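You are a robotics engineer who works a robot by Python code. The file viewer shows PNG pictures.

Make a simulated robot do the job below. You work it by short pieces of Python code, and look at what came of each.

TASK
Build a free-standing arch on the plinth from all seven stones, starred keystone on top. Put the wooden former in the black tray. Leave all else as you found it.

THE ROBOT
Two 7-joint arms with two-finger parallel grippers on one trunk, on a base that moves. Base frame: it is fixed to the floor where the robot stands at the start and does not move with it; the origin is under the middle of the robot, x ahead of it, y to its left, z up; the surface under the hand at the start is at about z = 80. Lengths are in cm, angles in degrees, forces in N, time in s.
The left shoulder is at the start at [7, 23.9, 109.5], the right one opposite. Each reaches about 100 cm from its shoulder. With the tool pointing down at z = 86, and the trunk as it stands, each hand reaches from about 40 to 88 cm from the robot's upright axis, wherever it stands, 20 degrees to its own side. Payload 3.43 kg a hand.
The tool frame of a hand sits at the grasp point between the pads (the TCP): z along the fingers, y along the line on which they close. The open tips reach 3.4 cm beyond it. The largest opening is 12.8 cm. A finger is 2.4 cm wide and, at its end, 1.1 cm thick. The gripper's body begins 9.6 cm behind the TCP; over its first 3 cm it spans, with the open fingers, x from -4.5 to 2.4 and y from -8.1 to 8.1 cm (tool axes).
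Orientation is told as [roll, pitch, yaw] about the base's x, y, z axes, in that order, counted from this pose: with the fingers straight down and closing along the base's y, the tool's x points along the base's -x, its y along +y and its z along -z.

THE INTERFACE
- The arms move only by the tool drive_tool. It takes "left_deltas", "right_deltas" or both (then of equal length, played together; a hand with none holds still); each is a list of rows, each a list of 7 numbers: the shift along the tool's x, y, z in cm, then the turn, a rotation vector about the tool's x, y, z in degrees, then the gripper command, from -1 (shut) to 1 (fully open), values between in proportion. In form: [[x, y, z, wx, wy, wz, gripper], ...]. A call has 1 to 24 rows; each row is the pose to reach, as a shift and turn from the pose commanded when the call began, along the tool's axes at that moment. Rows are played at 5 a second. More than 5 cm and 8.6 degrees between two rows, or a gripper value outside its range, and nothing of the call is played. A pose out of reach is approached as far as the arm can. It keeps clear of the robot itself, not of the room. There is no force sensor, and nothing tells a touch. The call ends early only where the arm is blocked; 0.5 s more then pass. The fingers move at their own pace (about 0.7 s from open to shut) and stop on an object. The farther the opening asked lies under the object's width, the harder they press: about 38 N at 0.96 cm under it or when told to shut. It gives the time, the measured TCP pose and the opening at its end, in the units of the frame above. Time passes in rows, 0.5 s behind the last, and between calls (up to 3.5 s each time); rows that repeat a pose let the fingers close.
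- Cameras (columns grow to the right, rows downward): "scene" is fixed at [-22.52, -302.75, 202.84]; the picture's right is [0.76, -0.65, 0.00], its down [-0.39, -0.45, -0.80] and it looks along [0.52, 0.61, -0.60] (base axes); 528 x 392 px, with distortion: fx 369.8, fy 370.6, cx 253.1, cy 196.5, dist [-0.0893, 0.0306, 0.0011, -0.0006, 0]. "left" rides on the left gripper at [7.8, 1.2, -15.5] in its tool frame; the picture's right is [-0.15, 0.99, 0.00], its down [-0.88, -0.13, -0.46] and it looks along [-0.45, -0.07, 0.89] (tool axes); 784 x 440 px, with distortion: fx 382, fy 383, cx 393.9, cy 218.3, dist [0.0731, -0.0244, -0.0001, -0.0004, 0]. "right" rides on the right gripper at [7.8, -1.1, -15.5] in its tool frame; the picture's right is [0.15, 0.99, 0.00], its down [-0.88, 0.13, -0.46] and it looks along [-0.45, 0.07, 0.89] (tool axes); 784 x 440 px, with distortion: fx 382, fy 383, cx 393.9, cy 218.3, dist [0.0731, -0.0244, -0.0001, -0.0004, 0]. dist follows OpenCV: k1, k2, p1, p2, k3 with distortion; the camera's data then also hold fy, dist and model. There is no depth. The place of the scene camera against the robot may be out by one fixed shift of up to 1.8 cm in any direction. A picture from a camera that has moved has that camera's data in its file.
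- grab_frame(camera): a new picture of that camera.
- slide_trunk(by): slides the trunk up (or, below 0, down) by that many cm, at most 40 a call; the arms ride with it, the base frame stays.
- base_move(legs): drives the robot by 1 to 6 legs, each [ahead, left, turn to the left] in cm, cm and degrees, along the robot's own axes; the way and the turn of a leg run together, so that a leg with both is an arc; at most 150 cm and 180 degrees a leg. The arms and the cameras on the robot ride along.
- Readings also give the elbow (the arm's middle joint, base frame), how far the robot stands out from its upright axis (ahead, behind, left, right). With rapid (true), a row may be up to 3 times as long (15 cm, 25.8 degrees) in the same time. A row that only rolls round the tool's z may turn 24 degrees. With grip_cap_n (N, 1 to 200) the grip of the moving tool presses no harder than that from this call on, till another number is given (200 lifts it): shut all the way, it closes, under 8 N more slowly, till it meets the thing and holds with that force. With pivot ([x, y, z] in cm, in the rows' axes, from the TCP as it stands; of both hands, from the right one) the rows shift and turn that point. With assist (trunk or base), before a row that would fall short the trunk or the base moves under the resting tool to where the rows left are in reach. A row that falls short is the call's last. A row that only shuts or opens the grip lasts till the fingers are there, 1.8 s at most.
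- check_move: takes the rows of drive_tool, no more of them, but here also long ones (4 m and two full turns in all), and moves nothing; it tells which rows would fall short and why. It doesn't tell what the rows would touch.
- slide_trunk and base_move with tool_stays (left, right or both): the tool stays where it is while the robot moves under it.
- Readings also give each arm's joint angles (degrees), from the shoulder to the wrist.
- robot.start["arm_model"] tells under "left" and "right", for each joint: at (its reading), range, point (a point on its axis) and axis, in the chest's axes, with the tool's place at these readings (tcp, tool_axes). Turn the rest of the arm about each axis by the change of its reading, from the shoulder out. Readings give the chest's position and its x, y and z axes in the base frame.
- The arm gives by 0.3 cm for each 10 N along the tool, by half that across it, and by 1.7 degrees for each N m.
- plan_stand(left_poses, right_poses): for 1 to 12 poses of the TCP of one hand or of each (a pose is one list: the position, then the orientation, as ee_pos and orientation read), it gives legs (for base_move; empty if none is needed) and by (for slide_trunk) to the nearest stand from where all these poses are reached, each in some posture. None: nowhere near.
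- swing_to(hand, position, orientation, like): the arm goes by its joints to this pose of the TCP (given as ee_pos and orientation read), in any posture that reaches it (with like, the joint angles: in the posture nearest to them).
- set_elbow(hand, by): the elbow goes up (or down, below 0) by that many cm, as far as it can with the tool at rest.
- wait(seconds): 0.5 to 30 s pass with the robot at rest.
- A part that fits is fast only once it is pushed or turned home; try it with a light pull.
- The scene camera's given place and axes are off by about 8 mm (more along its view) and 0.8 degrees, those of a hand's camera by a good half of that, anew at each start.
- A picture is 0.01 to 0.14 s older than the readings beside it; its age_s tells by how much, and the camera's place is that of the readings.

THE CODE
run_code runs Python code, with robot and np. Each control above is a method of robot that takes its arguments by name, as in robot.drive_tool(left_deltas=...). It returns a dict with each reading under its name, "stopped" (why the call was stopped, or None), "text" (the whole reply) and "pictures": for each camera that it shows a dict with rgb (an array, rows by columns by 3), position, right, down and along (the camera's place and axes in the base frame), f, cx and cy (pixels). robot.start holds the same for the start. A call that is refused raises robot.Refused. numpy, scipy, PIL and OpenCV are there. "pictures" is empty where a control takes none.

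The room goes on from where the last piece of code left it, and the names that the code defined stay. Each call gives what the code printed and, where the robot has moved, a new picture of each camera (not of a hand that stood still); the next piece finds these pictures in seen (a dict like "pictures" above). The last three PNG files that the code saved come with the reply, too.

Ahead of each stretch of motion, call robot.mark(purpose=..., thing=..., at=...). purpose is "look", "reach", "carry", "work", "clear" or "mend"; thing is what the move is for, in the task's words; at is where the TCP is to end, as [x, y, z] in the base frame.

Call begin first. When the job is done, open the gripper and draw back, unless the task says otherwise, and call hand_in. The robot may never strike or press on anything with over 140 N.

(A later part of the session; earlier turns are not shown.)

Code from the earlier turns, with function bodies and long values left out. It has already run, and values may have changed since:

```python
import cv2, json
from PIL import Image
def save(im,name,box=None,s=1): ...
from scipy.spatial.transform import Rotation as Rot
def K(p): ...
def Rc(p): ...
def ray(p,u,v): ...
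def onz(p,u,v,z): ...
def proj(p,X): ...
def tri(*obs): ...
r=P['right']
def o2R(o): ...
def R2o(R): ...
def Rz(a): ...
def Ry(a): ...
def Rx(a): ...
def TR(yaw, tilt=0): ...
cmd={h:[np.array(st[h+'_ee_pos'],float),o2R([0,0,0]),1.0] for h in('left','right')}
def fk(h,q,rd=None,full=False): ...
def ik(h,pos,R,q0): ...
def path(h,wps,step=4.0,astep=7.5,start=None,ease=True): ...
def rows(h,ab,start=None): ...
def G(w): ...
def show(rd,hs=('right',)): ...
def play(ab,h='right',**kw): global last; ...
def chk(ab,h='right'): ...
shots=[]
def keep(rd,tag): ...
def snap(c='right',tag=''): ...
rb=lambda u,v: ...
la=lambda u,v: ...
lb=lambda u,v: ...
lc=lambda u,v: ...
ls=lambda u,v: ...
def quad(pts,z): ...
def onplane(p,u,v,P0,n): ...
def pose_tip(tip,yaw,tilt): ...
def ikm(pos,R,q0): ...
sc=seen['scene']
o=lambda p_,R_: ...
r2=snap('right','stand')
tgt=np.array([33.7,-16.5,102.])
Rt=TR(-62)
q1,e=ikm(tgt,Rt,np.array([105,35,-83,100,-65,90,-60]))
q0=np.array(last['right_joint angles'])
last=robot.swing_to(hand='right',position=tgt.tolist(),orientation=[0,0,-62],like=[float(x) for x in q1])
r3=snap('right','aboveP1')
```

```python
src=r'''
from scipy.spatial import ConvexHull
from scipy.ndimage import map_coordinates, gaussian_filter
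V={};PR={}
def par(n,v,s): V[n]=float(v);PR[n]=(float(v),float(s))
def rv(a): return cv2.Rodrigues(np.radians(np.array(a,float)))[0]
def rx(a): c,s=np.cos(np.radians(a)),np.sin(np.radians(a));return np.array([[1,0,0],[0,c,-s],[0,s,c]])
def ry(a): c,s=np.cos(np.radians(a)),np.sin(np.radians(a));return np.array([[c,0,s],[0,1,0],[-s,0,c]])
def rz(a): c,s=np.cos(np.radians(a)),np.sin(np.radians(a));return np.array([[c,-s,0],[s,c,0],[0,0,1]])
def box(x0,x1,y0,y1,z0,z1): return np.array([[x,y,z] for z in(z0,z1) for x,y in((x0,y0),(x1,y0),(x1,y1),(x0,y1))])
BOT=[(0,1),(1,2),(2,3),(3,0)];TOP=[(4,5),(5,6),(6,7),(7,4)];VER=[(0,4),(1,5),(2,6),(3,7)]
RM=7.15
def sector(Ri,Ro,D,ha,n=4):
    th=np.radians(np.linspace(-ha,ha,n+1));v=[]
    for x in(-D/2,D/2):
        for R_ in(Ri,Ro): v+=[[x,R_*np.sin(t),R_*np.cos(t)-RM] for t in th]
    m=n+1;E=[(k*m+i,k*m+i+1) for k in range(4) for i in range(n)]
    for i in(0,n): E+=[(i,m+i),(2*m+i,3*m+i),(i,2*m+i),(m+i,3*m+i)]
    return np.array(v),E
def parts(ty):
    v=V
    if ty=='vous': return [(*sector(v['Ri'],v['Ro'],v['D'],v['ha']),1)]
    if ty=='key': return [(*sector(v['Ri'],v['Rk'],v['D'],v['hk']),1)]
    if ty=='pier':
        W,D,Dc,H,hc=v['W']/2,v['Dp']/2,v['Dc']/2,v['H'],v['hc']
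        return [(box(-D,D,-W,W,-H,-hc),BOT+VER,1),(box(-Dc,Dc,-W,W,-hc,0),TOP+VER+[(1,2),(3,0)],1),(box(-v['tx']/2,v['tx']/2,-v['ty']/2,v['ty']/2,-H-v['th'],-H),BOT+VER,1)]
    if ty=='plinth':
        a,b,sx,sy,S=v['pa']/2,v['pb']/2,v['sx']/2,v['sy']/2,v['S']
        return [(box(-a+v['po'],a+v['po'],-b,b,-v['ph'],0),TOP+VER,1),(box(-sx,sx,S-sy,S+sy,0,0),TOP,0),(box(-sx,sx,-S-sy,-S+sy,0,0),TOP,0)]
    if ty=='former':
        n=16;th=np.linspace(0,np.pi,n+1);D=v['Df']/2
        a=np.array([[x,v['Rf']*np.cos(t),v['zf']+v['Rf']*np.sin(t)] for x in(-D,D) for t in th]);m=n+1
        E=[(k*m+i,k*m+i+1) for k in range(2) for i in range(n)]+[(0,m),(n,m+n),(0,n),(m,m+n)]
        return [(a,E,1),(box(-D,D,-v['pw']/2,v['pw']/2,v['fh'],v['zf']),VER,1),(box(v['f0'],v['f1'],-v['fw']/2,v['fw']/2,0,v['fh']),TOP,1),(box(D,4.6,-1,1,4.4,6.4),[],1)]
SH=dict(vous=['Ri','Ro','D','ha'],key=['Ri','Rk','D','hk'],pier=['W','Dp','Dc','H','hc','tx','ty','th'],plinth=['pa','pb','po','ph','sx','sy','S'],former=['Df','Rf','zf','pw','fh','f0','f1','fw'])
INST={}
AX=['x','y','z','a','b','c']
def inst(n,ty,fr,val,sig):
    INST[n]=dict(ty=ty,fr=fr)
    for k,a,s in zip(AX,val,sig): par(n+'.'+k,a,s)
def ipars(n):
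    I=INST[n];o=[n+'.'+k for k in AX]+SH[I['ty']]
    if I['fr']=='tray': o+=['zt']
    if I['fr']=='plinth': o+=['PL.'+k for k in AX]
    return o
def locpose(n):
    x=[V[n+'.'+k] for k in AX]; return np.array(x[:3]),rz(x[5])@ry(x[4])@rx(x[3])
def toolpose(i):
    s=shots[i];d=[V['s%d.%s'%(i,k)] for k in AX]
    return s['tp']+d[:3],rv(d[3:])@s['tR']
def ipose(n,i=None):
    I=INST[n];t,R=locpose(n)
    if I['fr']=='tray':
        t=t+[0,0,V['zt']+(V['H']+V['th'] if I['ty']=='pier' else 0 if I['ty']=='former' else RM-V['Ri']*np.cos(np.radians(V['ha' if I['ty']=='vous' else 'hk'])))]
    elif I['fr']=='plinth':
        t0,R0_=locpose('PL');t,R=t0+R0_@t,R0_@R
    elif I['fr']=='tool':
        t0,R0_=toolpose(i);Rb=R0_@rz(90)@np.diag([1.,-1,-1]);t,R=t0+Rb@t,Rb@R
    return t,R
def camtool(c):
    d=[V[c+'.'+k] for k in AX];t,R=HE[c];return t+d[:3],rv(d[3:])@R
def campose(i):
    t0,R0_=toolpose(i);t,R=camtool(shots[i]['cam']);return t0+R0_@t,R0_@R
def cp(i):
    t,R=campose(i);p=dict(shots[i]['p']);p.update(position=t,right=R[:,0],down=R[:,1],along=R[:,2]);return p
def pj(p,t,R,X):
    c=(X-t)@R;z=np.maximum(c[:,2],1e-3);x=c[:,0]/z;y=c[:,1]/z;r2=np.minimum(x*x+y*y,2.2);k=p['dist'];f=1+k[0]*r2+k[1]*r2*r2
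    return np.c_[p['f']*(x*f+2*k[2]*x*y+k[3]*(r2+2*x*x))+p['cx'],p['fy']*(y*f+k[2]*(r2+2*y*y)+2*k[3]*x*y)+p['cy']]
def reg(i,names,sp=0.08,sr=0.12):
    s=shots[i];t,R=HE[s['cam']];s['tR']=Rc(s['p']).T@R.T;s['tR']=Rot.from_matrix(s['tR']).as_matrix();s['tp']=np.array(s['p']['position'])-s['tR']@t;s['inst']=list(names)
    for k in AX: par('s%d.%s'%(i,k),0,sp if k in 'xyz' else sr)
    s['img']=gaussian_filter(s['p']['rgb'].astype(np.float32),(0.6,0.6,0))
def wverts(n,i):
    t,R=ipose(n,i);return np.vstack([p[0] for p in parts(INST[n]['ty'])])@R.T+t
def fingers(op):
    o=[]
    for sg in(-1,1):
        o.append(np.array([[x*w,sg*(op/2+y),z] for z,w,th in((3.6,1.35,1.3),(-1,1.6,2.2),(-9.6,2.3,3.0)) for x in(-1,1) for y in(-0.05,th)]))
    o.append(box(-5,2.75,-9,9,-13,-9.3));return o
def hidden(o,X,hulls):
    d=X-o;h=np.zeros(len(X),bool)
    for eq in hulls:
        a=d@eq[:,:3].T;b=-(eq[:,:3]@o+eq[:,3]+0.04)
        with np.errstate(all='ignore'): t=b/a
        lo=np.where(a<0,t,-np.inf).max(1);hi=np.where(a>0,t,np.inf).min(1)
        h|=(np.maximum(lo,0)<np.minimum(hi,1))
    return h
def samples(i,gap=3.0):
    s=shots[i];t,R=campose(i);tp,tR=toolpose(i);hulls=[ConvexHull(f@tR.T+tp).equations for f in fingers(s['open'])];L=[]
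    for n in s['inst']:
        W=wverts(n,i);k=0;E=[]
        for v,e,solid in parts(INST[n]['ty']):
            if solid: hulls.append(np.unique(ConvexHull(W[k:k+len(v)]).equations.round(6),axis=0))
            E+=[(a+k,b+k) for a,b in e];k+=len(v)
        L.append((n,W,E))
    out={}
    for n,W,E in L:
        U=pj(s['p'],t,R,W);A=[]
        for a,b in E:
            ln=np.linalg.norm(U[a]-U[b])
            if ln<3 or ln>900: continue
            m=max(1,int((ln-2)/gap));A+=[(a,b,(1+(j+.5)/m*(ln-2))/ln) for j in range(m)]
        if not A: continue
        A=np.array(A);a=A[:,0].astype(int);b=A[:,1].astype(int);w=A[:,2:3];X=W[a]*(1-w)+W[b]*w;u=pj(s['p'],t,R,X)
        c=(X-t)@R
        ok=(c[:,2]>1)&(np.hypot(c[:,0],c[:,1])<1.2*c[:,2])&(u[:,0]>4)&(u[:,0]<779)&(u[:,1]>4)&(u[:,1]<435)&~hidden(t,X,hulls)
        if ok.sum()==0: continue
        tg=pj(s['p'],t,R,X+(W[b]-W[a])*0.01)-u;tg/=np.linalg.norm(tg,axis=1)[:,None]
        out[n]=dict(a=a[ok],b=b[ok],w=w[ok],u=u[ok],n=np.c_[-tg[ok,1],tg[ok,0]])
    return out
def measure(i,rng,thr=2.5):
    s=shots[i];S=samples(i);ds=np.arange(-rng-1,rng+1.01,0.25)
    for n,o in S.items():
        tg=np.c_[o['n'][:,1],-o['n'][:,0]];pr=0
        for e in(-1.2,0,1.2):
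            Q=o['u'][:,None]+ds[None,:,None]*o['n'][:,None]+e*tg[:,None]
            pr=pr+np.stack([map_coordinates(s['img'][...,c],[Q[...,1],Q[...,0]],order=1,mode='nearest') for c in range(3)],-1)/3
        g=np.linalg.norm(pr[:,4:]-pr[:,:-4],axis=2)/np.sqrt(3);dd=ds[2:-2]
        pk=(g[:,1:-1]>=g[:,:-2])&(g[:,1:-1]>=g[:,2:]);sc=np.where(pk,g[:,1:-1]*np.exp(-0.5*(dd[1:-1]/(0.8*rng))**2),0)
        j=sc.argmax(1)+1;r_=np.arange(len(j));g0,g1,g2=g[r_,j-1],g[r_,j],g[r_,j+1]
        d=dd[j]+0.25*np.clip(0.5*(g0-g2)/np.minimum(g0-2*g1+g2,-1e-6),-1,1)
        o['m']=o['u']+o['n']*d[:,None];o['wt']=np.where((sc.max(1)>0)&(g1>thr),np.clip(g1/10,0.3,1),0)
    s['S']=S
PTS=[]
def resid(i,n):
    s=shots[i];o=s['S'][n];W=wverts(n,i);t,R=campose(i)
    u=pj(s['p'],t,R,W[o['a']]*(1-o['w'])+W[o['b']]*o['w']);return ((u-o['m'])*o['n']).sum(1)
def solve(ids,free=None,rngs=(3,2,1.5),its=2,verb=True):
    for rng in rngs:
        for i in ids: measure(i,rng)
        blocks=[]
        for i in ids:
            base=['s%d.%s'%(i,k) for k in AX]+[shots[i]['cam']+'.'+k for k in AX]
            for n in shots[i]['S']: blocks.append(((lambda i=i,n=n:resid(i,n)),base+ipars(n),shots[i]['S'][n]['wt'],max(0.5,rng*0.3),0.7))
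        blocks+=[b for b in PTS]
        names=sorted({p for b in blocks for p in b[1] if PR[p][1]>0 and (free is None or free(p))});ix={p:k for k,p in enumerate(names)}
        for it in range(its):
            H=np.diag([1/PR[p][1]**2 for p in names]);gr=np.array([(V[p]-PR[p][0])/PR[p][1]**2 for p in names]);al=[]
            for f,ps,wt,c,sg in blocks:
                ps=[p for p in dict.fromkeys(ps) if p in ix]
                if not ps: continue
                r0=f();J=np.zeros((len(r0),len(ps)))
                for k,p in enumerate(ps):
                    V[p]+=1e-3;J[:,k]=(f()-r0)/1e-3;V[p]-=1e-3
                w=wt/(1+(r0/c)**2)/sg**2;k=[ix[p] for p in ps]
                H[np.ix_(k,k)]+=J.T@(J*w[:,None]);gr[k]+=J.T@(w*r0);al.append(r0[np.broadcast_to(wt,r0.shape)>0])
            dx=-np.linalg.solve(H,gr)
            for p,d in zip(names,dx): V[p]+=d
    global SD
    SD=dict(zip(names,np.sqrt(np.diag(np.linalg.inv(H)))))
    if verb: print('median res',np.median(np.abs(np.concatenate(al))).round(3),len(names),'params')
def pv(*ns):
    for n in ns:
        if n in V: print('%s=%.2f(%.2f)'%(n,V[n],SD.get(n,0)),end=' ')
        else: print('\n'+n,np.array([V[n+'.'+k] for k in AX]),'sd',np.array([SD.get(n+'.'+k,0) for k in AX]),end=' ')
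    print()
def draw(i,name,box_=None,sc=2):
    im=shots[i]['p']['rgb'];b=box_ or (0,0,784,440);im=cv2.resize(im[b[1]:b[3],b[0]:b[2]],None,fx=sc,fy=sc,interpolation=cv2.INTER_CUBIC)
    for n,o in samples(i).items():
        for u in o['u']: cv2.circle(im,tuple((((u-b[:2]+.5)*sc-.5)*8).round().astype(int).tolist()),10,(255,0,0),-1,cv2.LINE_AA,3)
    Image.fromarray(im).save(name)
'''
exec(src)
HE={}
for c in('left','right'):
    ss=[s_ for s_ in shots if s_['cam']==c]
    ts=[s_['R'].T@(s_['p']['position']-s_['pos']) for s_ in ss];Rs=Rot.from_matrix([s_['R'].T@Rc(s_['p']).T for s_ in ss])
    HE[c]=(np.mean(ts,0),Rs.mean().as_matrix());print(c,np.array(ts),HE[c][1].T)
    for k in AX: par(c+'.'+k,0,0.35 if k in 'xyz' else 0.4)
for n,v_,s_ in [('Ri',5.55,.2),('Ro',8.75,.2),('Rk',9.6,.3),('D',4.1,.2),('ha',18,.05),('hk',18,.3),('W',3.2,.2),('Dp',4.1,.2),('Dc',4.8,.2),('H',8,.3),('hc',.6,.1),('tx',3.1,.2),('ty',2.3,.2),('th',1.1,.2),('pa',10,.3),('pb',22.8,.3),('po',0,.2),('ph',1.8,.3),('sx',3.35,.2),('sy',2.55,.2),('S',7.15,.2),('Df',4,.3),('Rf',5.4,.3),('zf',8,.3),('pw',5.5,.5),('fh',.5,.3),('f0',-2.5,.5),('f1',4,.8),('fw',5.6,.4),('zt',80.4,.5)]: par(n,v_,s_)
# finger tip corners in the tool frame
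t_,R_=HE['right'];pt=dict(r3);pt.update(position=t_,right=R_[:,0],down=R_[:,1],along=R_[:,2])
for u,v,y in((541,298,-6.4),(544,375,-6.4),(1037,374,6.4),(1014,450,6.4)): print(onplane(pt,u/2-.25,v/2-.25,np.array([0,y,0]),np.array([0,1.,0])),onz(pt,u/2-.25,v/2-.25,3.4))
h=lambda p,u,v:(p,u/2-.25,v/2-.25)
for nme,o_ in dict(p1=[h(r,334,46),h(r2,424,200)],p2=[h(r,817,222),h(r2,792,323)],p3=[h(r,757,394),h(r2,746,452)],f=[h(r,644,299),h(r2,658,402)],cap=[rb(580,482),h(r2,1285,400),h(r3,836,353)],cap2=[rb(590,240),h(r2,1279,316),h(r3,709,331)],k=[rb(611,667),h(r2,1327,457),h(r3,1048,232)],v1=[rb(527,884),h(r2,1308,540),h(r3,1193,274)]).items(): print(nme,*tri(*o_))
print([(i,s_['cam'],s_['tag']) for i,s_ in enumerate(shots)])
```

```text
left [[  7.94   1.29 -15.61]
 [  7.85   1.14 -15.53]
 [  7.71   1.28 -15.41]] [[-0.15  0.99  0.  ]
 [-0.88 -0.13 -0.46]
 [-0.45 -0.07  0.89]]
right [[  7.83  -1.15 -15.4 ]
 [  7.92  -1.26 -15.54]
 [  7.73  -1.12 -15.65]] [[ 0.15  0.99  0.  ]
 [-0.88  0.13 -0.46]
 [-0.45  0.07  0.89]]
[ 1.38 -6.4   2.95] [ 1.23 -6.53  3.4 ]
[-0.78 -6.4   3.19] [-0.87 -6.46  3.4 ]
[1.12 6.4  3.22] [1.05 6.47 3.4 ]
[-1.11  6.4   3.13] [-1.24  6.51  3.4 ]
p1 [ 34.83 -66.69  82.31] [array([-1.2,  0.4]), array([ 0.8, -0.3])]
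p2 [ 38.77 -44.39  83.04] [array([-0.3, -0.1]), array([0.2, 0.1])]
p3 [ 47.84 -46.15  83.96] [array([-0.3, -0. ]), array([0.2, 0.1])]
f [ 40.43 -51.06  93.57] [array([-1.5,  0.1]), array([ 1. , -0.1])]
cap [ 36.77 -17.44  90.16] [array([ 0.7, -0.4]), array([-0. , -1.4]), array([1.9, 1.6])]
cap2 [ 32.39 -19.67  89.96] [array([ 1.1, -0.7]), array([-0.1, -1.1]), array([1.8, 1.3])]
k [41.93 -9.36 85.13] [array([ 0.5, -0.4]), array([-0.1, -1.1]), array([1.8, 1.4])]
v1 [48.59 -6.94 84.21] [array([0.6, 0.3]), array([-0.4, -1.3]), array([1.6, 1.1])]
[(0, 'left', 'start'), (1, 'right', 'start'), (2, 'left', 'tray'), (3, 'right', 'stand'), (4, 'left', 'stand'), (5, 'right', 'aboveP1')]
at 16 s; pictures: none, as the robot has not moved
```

```python
HE['right']=(np.array([7.82,-1.15,-15.5]),HE['right'][1]);HE['left']=(np.array([7.82,1.17,-15.5]),HE['left'][1])
sT=[1,1,0,0,0,5]
inst('P1','pier','tray',[33.8,-16.9,0,0,0,28],sT);inst('P2','pier','tray',[43.2,15,0,0,0,119],sT)
inst('K','key','tray',[38.2,-8.7,0,0,0,123],sT);inst('V1','vous','tray',[49.7,-3.5,0,0,0,125],sT);inst('V2','vous','tray',[42.4,4.3,0,0,0,123],sT)
inst('V3','vous','tray',[60.8,-1.6,0,0,0,80.6],sT);inst('V4','vous','tray',[62.6,4.6,0,0,0,16],sT)
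inst('PL','plinth','world',[41.8,-56.4,82.2,0,0,-10.2],[1,1,.7,0,0,2]);inst('F','former','plinth',[0,0,0,0,0,0],[.5,.1,0,0,0,.5])
ALL=['P1','P2','K','V1','V2','V3','V4','PL','F']
for i in range(6): reg(i,ALL)
par('tipw',1.15,.1);par('tipz',3.4,.1)
def tipres():
    t,R=camtool('right');X=np.array([[a*V['tipw'],b*6.405,V['tipz']] for a,b in((1,-1),(-1,-1),(1,1),(-1,1))])
    return (pj(r3,t,R,X)-(np.array([(541,298),(544,375),(1037,374),(1014,450)])/2-.25)).ravel()
PTS[:]=[(tipres,['tipw','tipz']+['right.'+k for k in AX],1.0,3,1.0)]
def addpt(i,n,k,u,v):
    def f(): t,R=campose(i);return pj(shots[i]['p'],t,R,wverts(n,i)[k:k+1])[0]-[u,v]
    return (f,['s%d.%s'%(i,a) for a in AX]+[shots[i]['cam']+'.'+a for a in AX]+ipars(n),1.0,5,0.3)
import time;t0=time.time()
poseonly=lambda p:'.' in p
solve(range(6),free=poseonly,rngs=(6,5,3));solve(range(6),rngs=(3,2,1.5));print(time.time()-t0)
pv(*sum(SH.values(),[]),'zt','tipw','tipz');pv('left','right',*ALL,*['s%d'%i for i in range(6)]);print(tipres())
draw(1,'a.png');draw(2,'b.png',(0,0,500,310),3);draw(5,'c.png',(340,0,784,230),3)
```

```text
median res 0.308 76 params
median res 0.12 108 params
4.647653102874756
Ri=5.49(0.03) Ro=8.73(0.03) D=4.19(0.01) ha=18.00(0.05) Ri=5.49(0.03) Rk=9.71(0.04) D=4.19(0.01) hk=18.03(0.08) W=3.27(0.01) Dp=4.16(0.01) Dc=4.98(0.01) H=7.94(0.03) hc=0.02(0.02) tx=3.09(0.05) ty=2.42(0.04) th=1.26(0.03) pa=9.94(0.05) pb=22.89(0.12) po=-0.01(0.02) ph=1.80(0.30) sx=3.28(0.03) sy=2.61(0.02) S=7.12(0.04) Df=3.94(0.27) Rf=5.42(0.06) zf=7.92(0.15) pw=5.96(0.07) fh=0.53(0.18) f0=-2.29(0.14) f1=4.00(0.80) fw=6.15(0.08) zt=80.45(0.14) tipw=1.09(0.03) tipz=3.41(0.09) 

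left [ 0.12 -0.51 -0.28  0.12 -0.27 -0.49] sd [0.12 0.13 0.13 0.1  0.11 0.12] 
right [-0.19  0.08  0.18  0.39  0.18 -0.49] sd [0.05 0.05 0.11 0.09 0.09 0.11] 
P1 [ 33.79 -17.17   0.     0.     0.    27.54] sd [0.06 0.06 0.   0.   0.   0.17] 
P2 [ 43.52  14.61   0.     0.     0.   118.6 ] sd [0.1  0.1  0.   0.   0.   0.27] 
K [ 38.17  -9.27   0.     0.     0.   123.94] sd [0.07 0.07 0.   0.   0.   0.19] 
V1 [ 49.51  -3.57   0.     0.     0.   125.32] sd [0.08 0.08 0.   0.   0.   0.22] 
V2 [ 42.55   3.82   0.     0.     0.   123.36] sd [0.09 0.08 0.   0.   0.   0.27] 
V3 [60.97 -2.06  0.    0.    0.   81.05] sd [0.09 0.09 0.   0.   0.   0.25] 
V4 [62.78  4.22  0.    0.    0.   15.55] sd [0.1  0.1  0.   0.   0.   0.32] 
PL [ 41.89 -56.61  82.27   0.     0.   -10.12] sd [0.1  0.08 0.23 0.   0.   0.11] 
F [0.19 0.03 0.   0.   0.   0.05] sd [0.14 0.04 0.   0.   0.   0.2 ] 
s0 [ 0.04 -0.03  0.01 -0.04 -0.03  0.02] sd [0.07 0.07 0.07 0.11 0.11 0.11] 
s1 [ 0.   -0.04  0.1  -0.09  0.01 -0.01] sd [0.05 0.05 0.05 0.08 0.08 0.07] 
s2 [ 0.    0.04  0.03  0.09 -0.06 -0.01] sd [0.06 0.06 0.06 0.09 0.09 0.08] 
s3 [-0.04  0.04 -0.07 -0.01  0.02 -0.03] sd [0.06 0.06 0.05 0.08 0.09 0.07] 
s4 [-0.04 -0.03 -0.03 -0.04  0.06  0.04] sd [0.07 0.07 0.07 0.09 0.1  0.09] 
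s5 [ 0.04  0.04 -0.05  0.06 -0.1   0.01] sd [0.06 0.06 0.06 0.09 0.09 0.08] 
[ 0.67  0.39 -1.07  2.08  0.16 -0.23 -0.46 -1.46]
at 16 s; pictures: a.png, b.png, c.png
```

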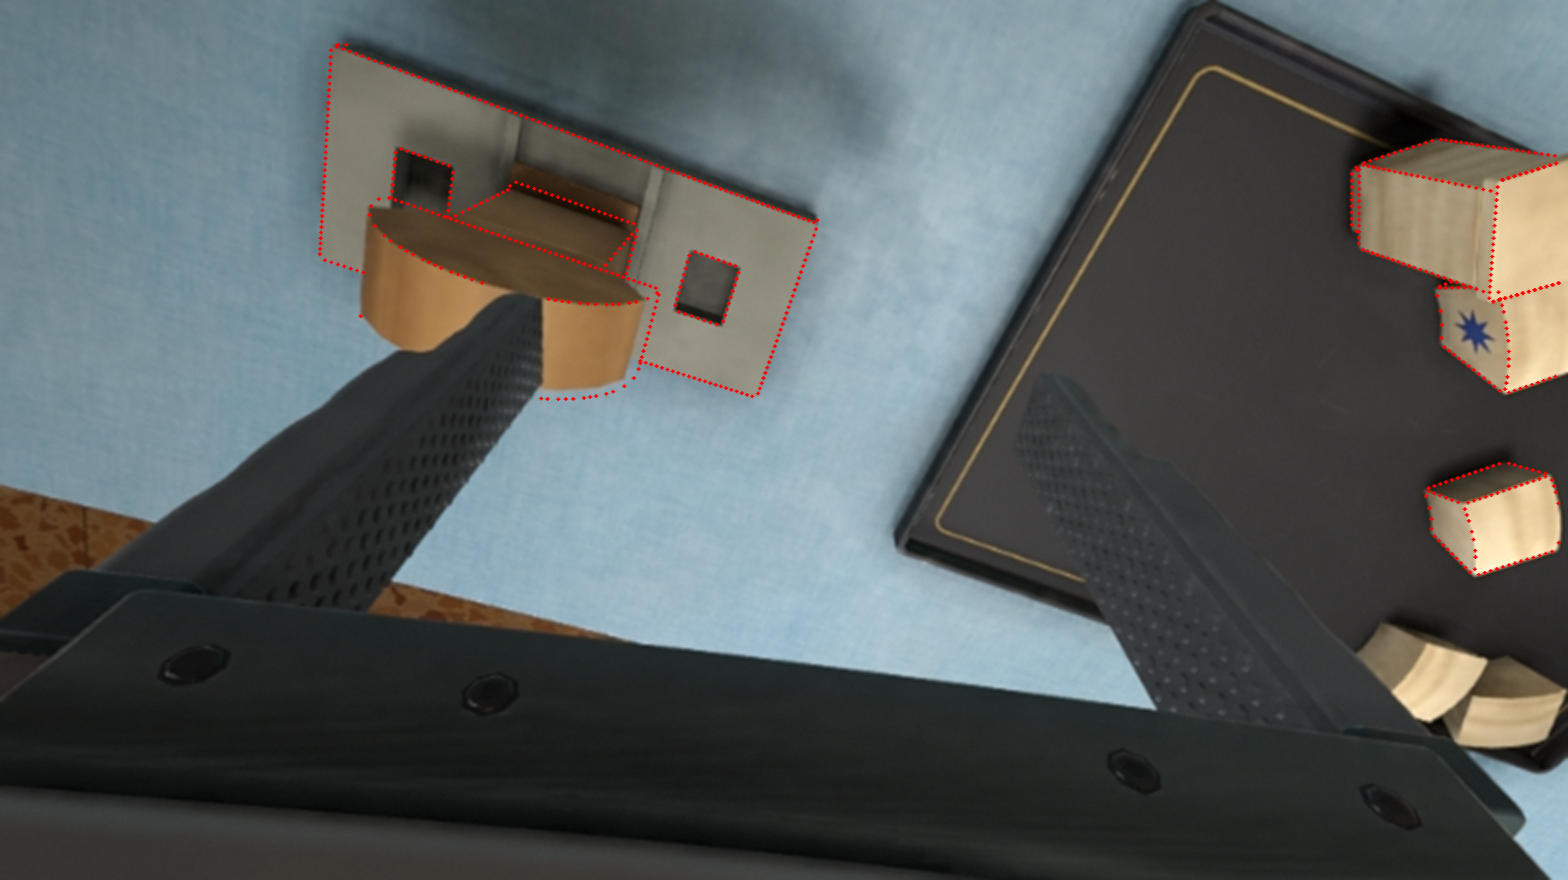

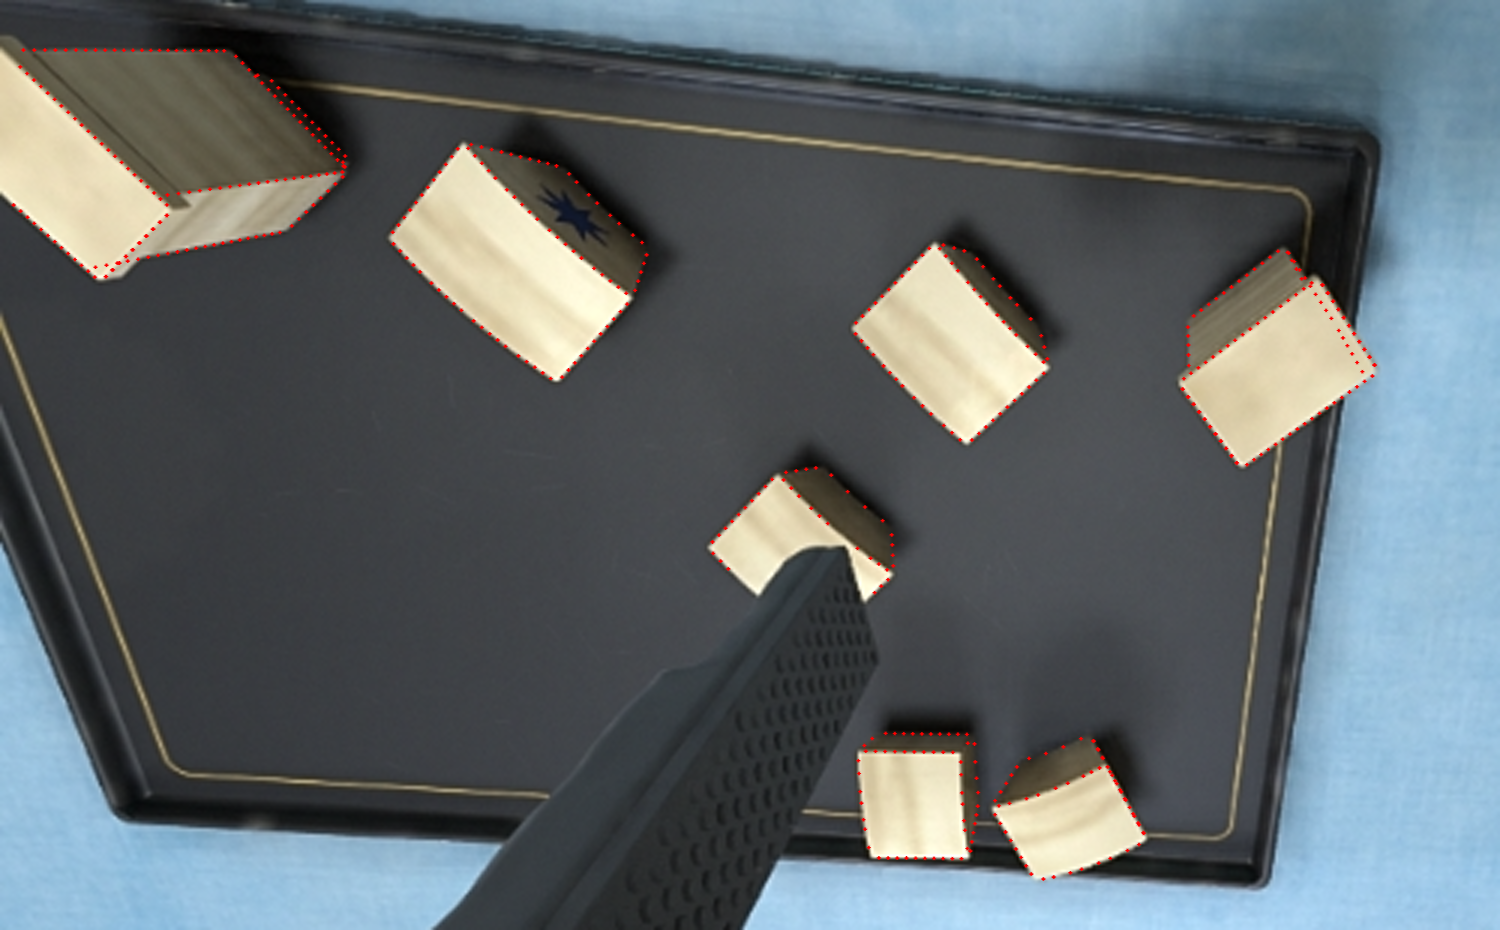

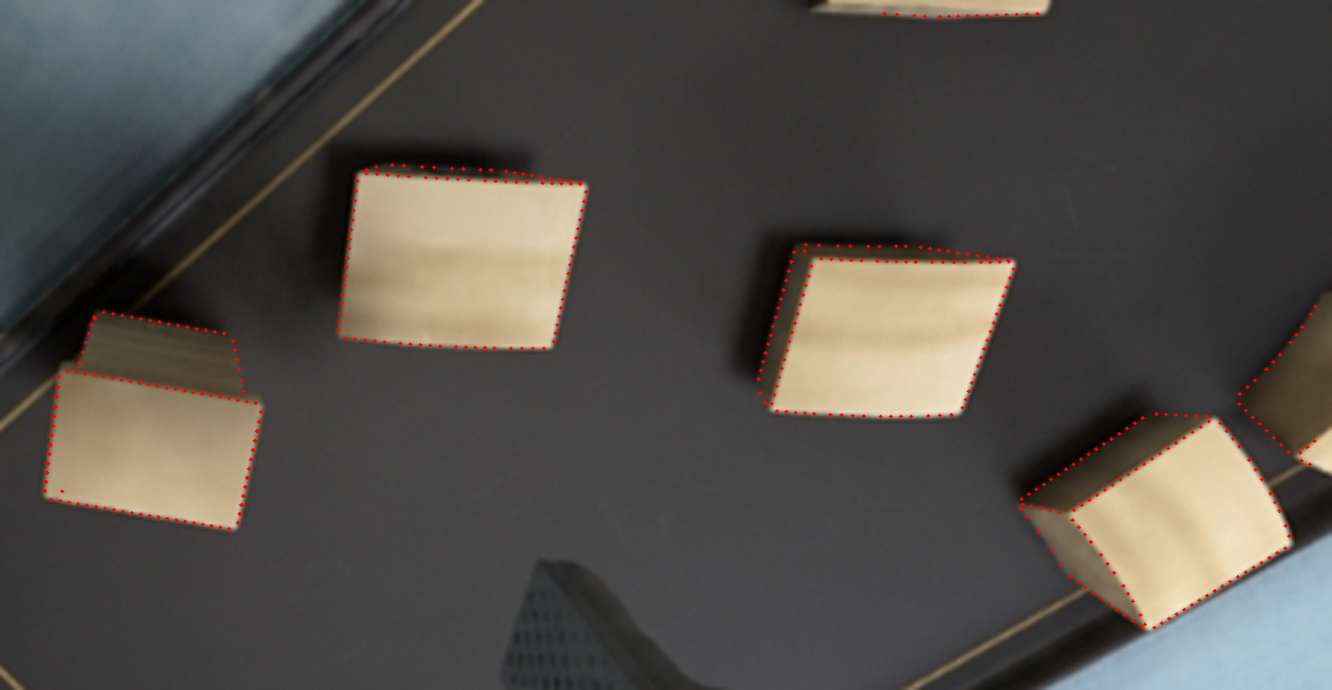

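```python
_parts=parts
def parts(ty):
    v=V
    if ty=='former':
        n=14;a0=np.radians(v['fa']);th=np.linspace(a0,np.pi-a0,n+1);D=v['Df']/2;w=v['pw']/2
        a=np.array([q_ for x in(-D,D) for q_ in [[x,v['Rf']*np.cos(t),v['zf']+v['Rf']*np.sin(t)] for t in th]+[[x,-w,v['zp']],[x,w,v['zp']]]]);m=n+3
        E=[(k*m+i,k*m+i+1) for k in range(2) for i in range(n+1)]+[(0,m),(n,m+n),(0,n+2),(m,m+n+2)]
        return [(a,E,1),(box(-D,D,-w,w,v['fh'],v['zp']),VER,1),(box(v['f0'],v['f1'],-v['fw']/2,v['fw']/2,0,v['fh']),TOP,1),(box(D,4.6,-1,1,4.4,6.4),[],1)]
    return _parts(ty)
SH['former']+=['fa','zp']
par('hc',0.6,0);par('fa',18,6);par('zp',7.8,.6);par('Df',3.65,.3);par('f0',-2.7,.4);par('F.x',0,.2)
solve(range(6),rngs=(4,3,2,1.5))
pv(*sum(SH.values(),[]),'zt');pv('right','P1','PL','F')
def flow(wps,h='right',smooth=True,**k):
    ab=path(h,wps,**k)
    if not smooth or len(ab)<2: return ab
    a=[tuple(cmd[h])]*2+ab+[ab[-1]]*2;o=[]
    for i in range(1,len(a)-1):
        w=[.2,.6,.2];tr=a[i-1:i+2]
        o.append((sum(x*t[0] for x,t in zip(w,tr)),Rot.from_matrix([t[1] for t in tr]).mean(w).as_matrix(),tr[1][2]))
    return o
t,R=ipose('P1');psi=V['P1.c']-90;g=np.array([t[0],t[1],t[2]+0.6]);print(g,psi)
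robot.mark(purpose='reach',thing='first pier stone',at=g.tolist())
play(flow([(g+[0,0,4.5],TR(psi),G(8),3),(g,TR(psi),G(7.2),2)]))
r4=snap('right','atP1');reg(6,ALL);solve(range(7),rngs=(3,2,1.5));pv('right','P1','s6')
tp,tR=toolpose(6);print('pier in tool',tR.T@(ipose('P1')[0]-tp))
draw(6,'a.png');draw(1,'b.png',(140,0,440,220),4)
```

```text
median res 0.121 109 params
Ri=5.49(0.03) Ro=8.72(0.03) D=4.19(0.01) ha=17.99(0.05) Ri=5.49(0.03) Rk=9.71(0.04) D=4.19(0.01) hk=18.03(0.08) W=3.27(0.01) Dp=4.16(0.01) Dc=4.99(0.01) H=7.94(0.03) hc=0.60(0.00) tx=3.08(0.05) ty=2.42(0.04) th=1.26(0.03) pa=9.94(0.05) pb=22.89(0.11) po=-0.01(0.02) ph=1.80(0.30) sx=3.28(0.03) sy=2.61(0.02) S=7.12(0.04) Df=3.53(0.03) Rf=5.42(0.04) zf=8.00(0.13) pw=5.97(0.06) fh=0.46(0.15) f0=-3.11(0.05) f1=4.00(0.80) fw=6.16(0.05) fa=18.67(0.81) zp=7.00(0.18) zt=80.45(0.14) 

right [-0.19  0.08  0.18  0.39  0.2  -0.5 ] sd [0.05 0.05 0.11 0.09 0.09 0.11] 
P1 [ 33.77 -17.17   0.     0.     0.    27.53] sd [0.06 0.06 0.   0.   0.   0.17] 
PL [ 41.88 -56.6   82.26   0.     0.   -10.12] sd [0.1  0.08 0.23 0.   0.   0.11] 
F [-0.04  0.01  0.    0.    0.   -0.04] sd [0.05 0.03 0.   0.   0.   0.14] 
[ 33.77 -17.17  90.24] -62.472505076602644
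right pos [ 33.85 -17.14  90.25] ori [-0.1, 0.2, -62.3] open 7.16 | err [0.08 0.03 0.01] [0.13 0.18 0.17] q [97.3, 42.2, -106.1, 136.8, -94.4, 78.3, -23.4] elb [32.49, -50.44, 121.01]
t 18.2 stopped None chest [-7.61, 0.23, 117.64] [-8.21, 0.39, -0.2]
shot 6 atP1
median res 0.129 115 params

right [-0.18  0.07  0.18  0.36  0.16 -0.49] sd [0.05 0.04 0.11 0.08 0.08 0.11] 
P1 [ 33.77 -17.2    0.     0.     0.    27.6 ] sd [0.05 0.05 0.   0.   0.   0.15] 
s6 [ 0.    0.05 -0.02 -0.02 -0.06 -0.05] sd [0.05 0.05 0.05 0.09 0.08 0.07] 
pier in tool [-0.01 -0.08  0.65]
at 18 s; pictures: scene, right, a.png, b.png
```

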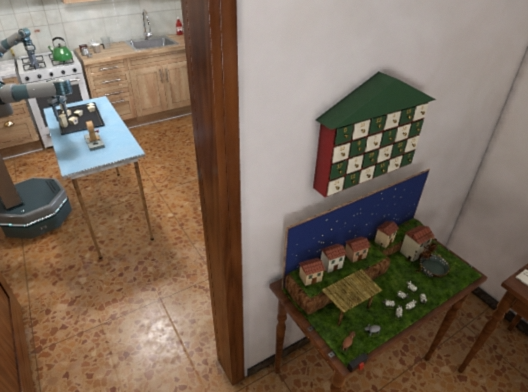

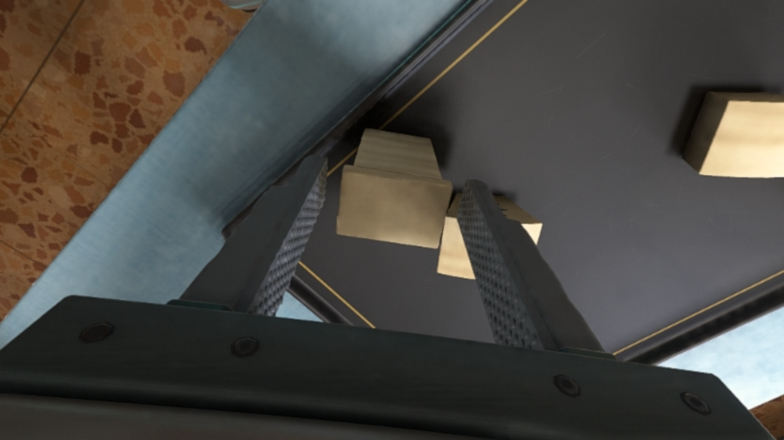

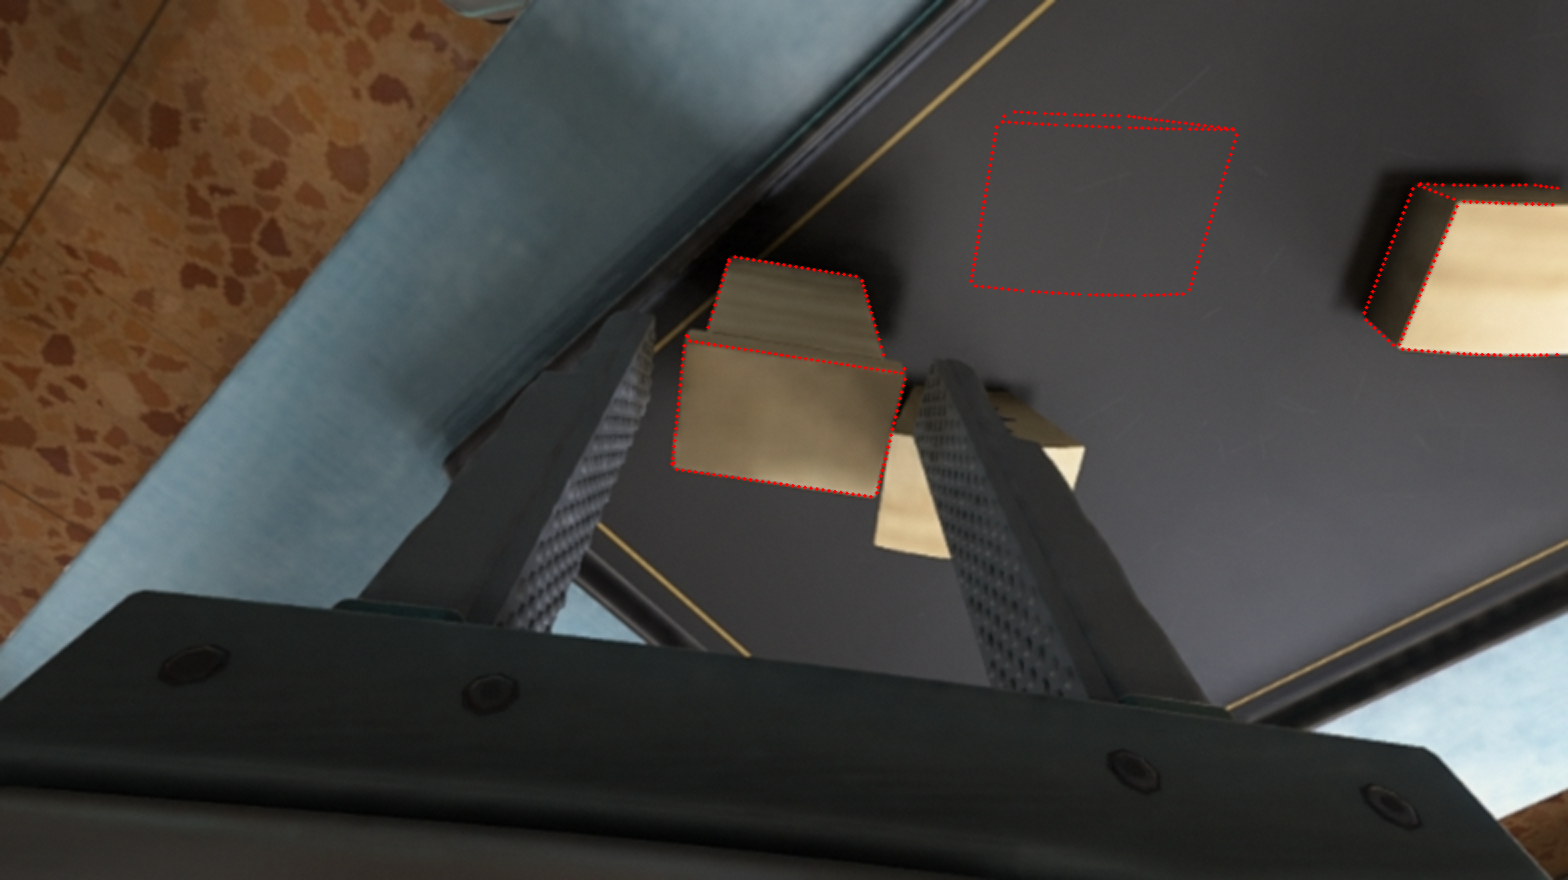

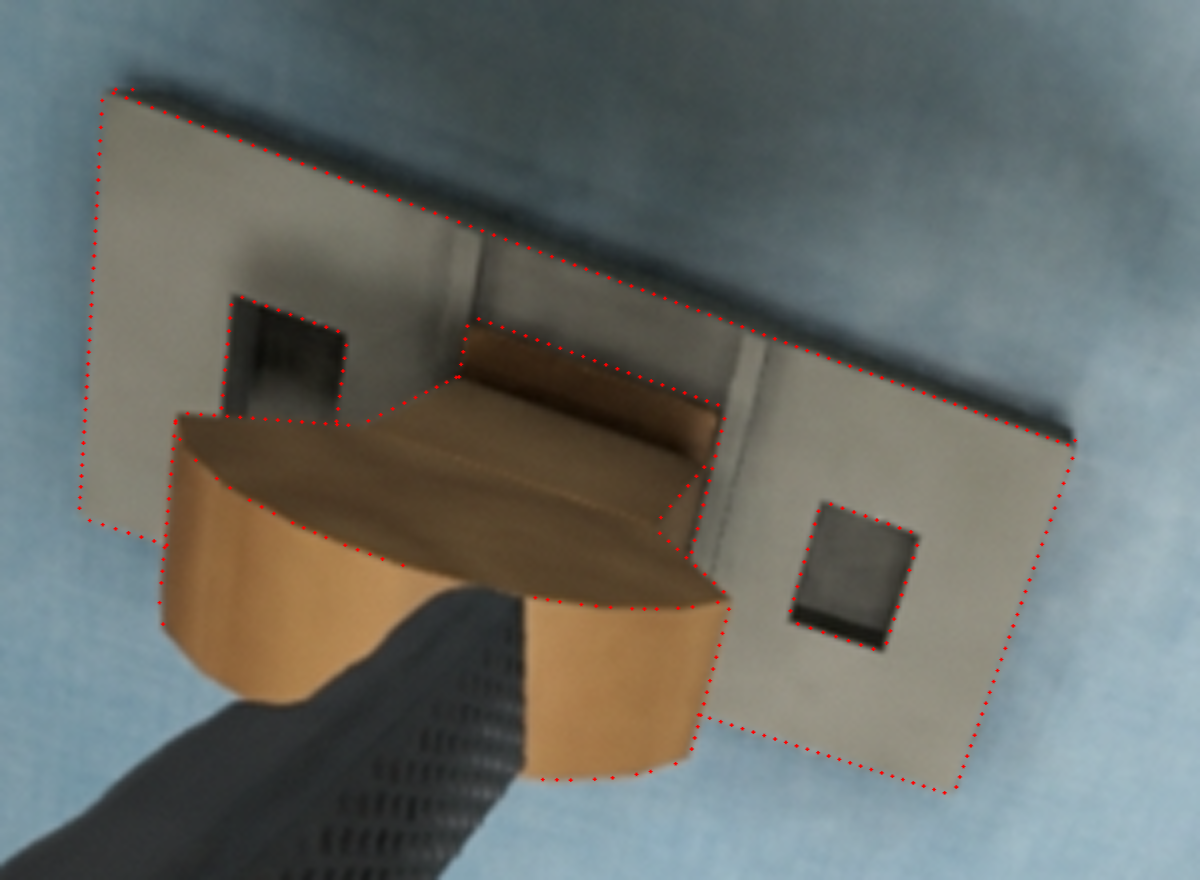

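```python
p6=cp(6)
for u,v in((1085,447),(874,545),(892,433)): print(onz(p6,u/2-.25,v/2-.25,84.46))
l3=snap('left','keymoved');s3=robot.grab_frame(camera='scene')['pictures']['scene']
save(r4['rgb'],'a.png',(320,120,570,300),5);save(l3['rgb'],'b.png',(0,80,300,330),4);save(s3['rgb'],'c.png',(40,80,140,160),10)
```

```text
[ 43.15 -14.37  84.46]
[ 40.29 -21.1   84.46]
[ 38.09 -17.55  84.46]
shot 7 keymoved
at 18 s; pictures: a.png, b.png, c.png
```

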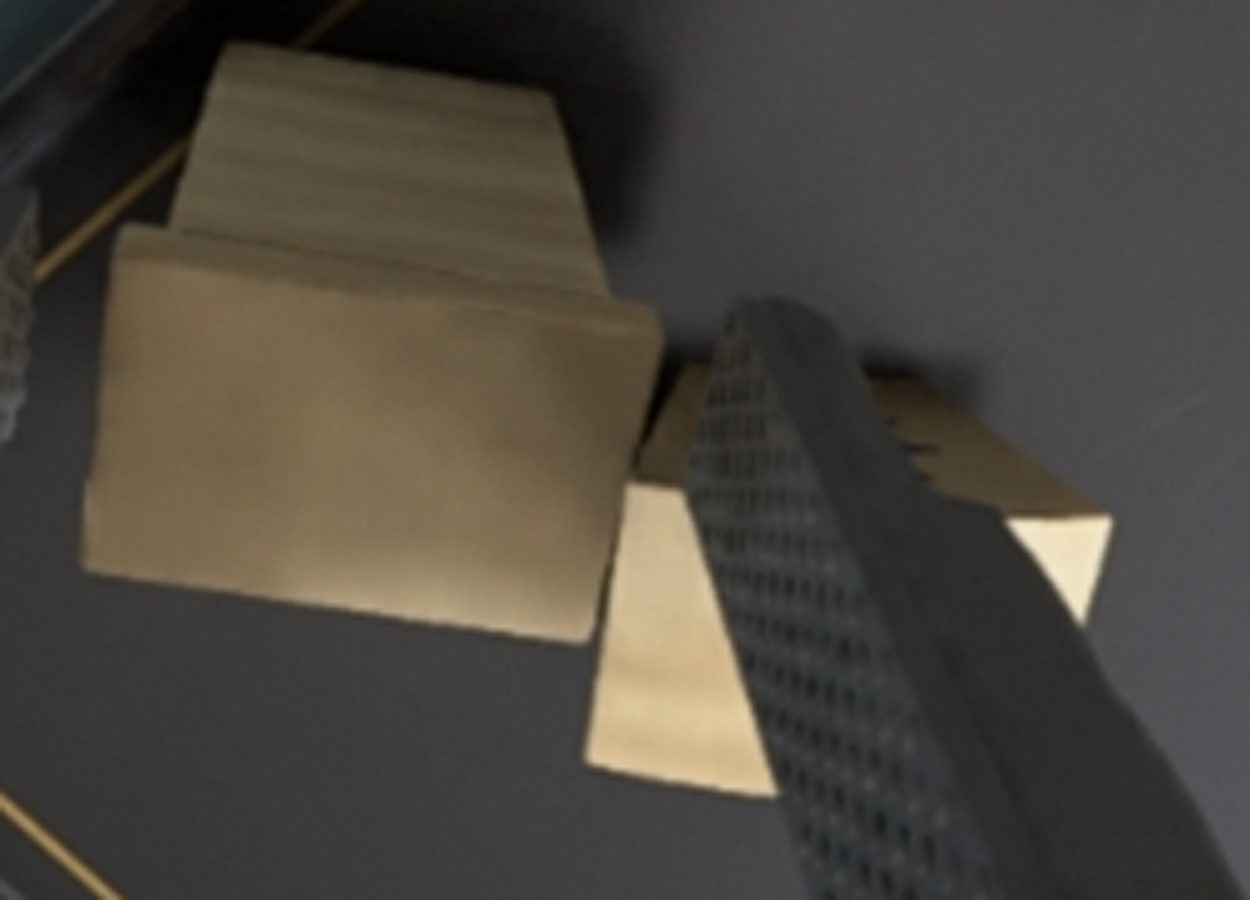

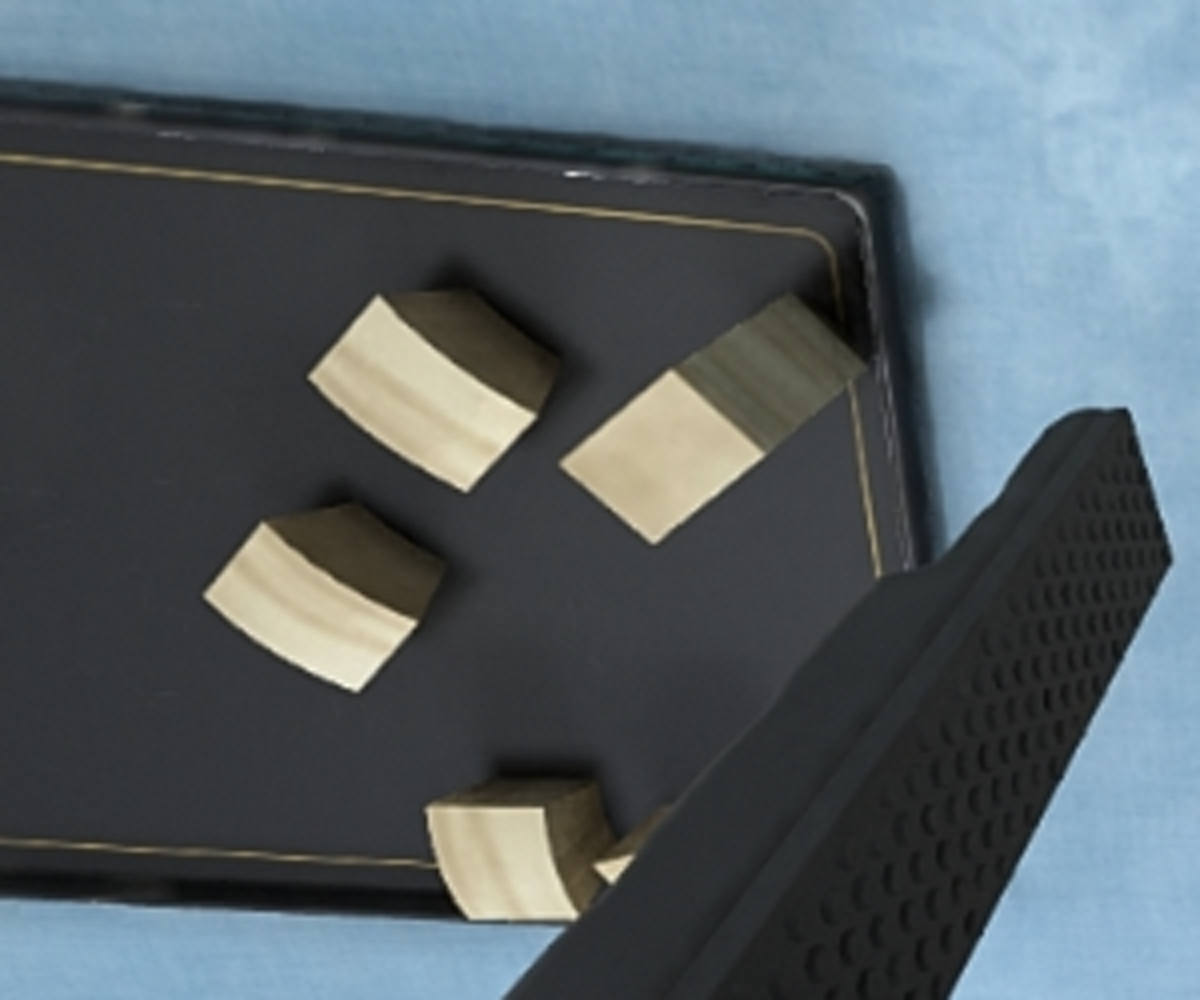

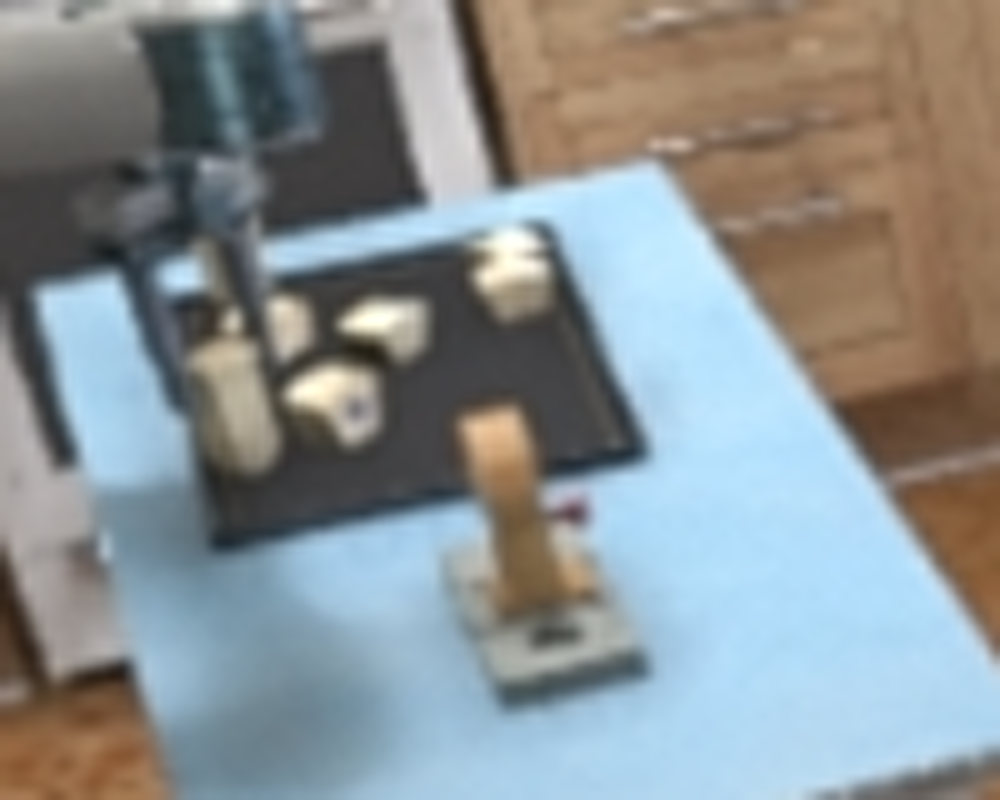

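```python
inst('K2','key','tray',[41.7,-17.73,0,0,0,122],sT)
ALL=[n if n!='K' else 'K2' for n in ALL];shots[6]['inst']=list(ALL);reg(7,ALL)
solve(range(8),rngs=(3,2,1.5));pv('K2','V1','V2','P2')
def PLw(x,y,z): t,R=locpose('PL');return t+R@np.array([x,y,z],float)
g=cmd['right'][0].copy();Rg=cmd['right'][1]
robot.mark(purpose='reach',thing='first pier stone',at=g.tolist())
play([(g,Rg,-1)],grip_cap_n=20)
```

```text
median res 0.123 124 params

K2 [ 41.68 -17.71   0.     0.     0.   122.2 ] sd [0.06 0.06 0.   0.   0.   0.42] 
V1 [ 49.48  -3.58   0.     0.     0.   125.37] sd [0.07 0.06 0.   0.   0.   0.17] 
V2 [ 42.53   3.8    0.     0.     0.   123.36] sd [0.07 0.07 0.   0.   0.   0.25] 
P2 [ 43.49  14.59   0.     0.     0.   118.69] sd [0.08 0.08 0.   0.   0.   0.23] 
right pos [ 33.68 -17.16  90.21] ori [-0.4, 0.2, -62.1] open 4.99 | err [-0.09  0.01 -0.03] [-0.01  0.45  0.37] q [97.4, 42.0, -106.0, 136.5, -94.0, 78.4, -23.6] elb [32.77, -50.36, 120.68]
t 19.8 stopped None chest [-7.6, 0.23, 117.63] [-8.21, 0.39, -0.2]
at 20 s; pictures: scene, right
```

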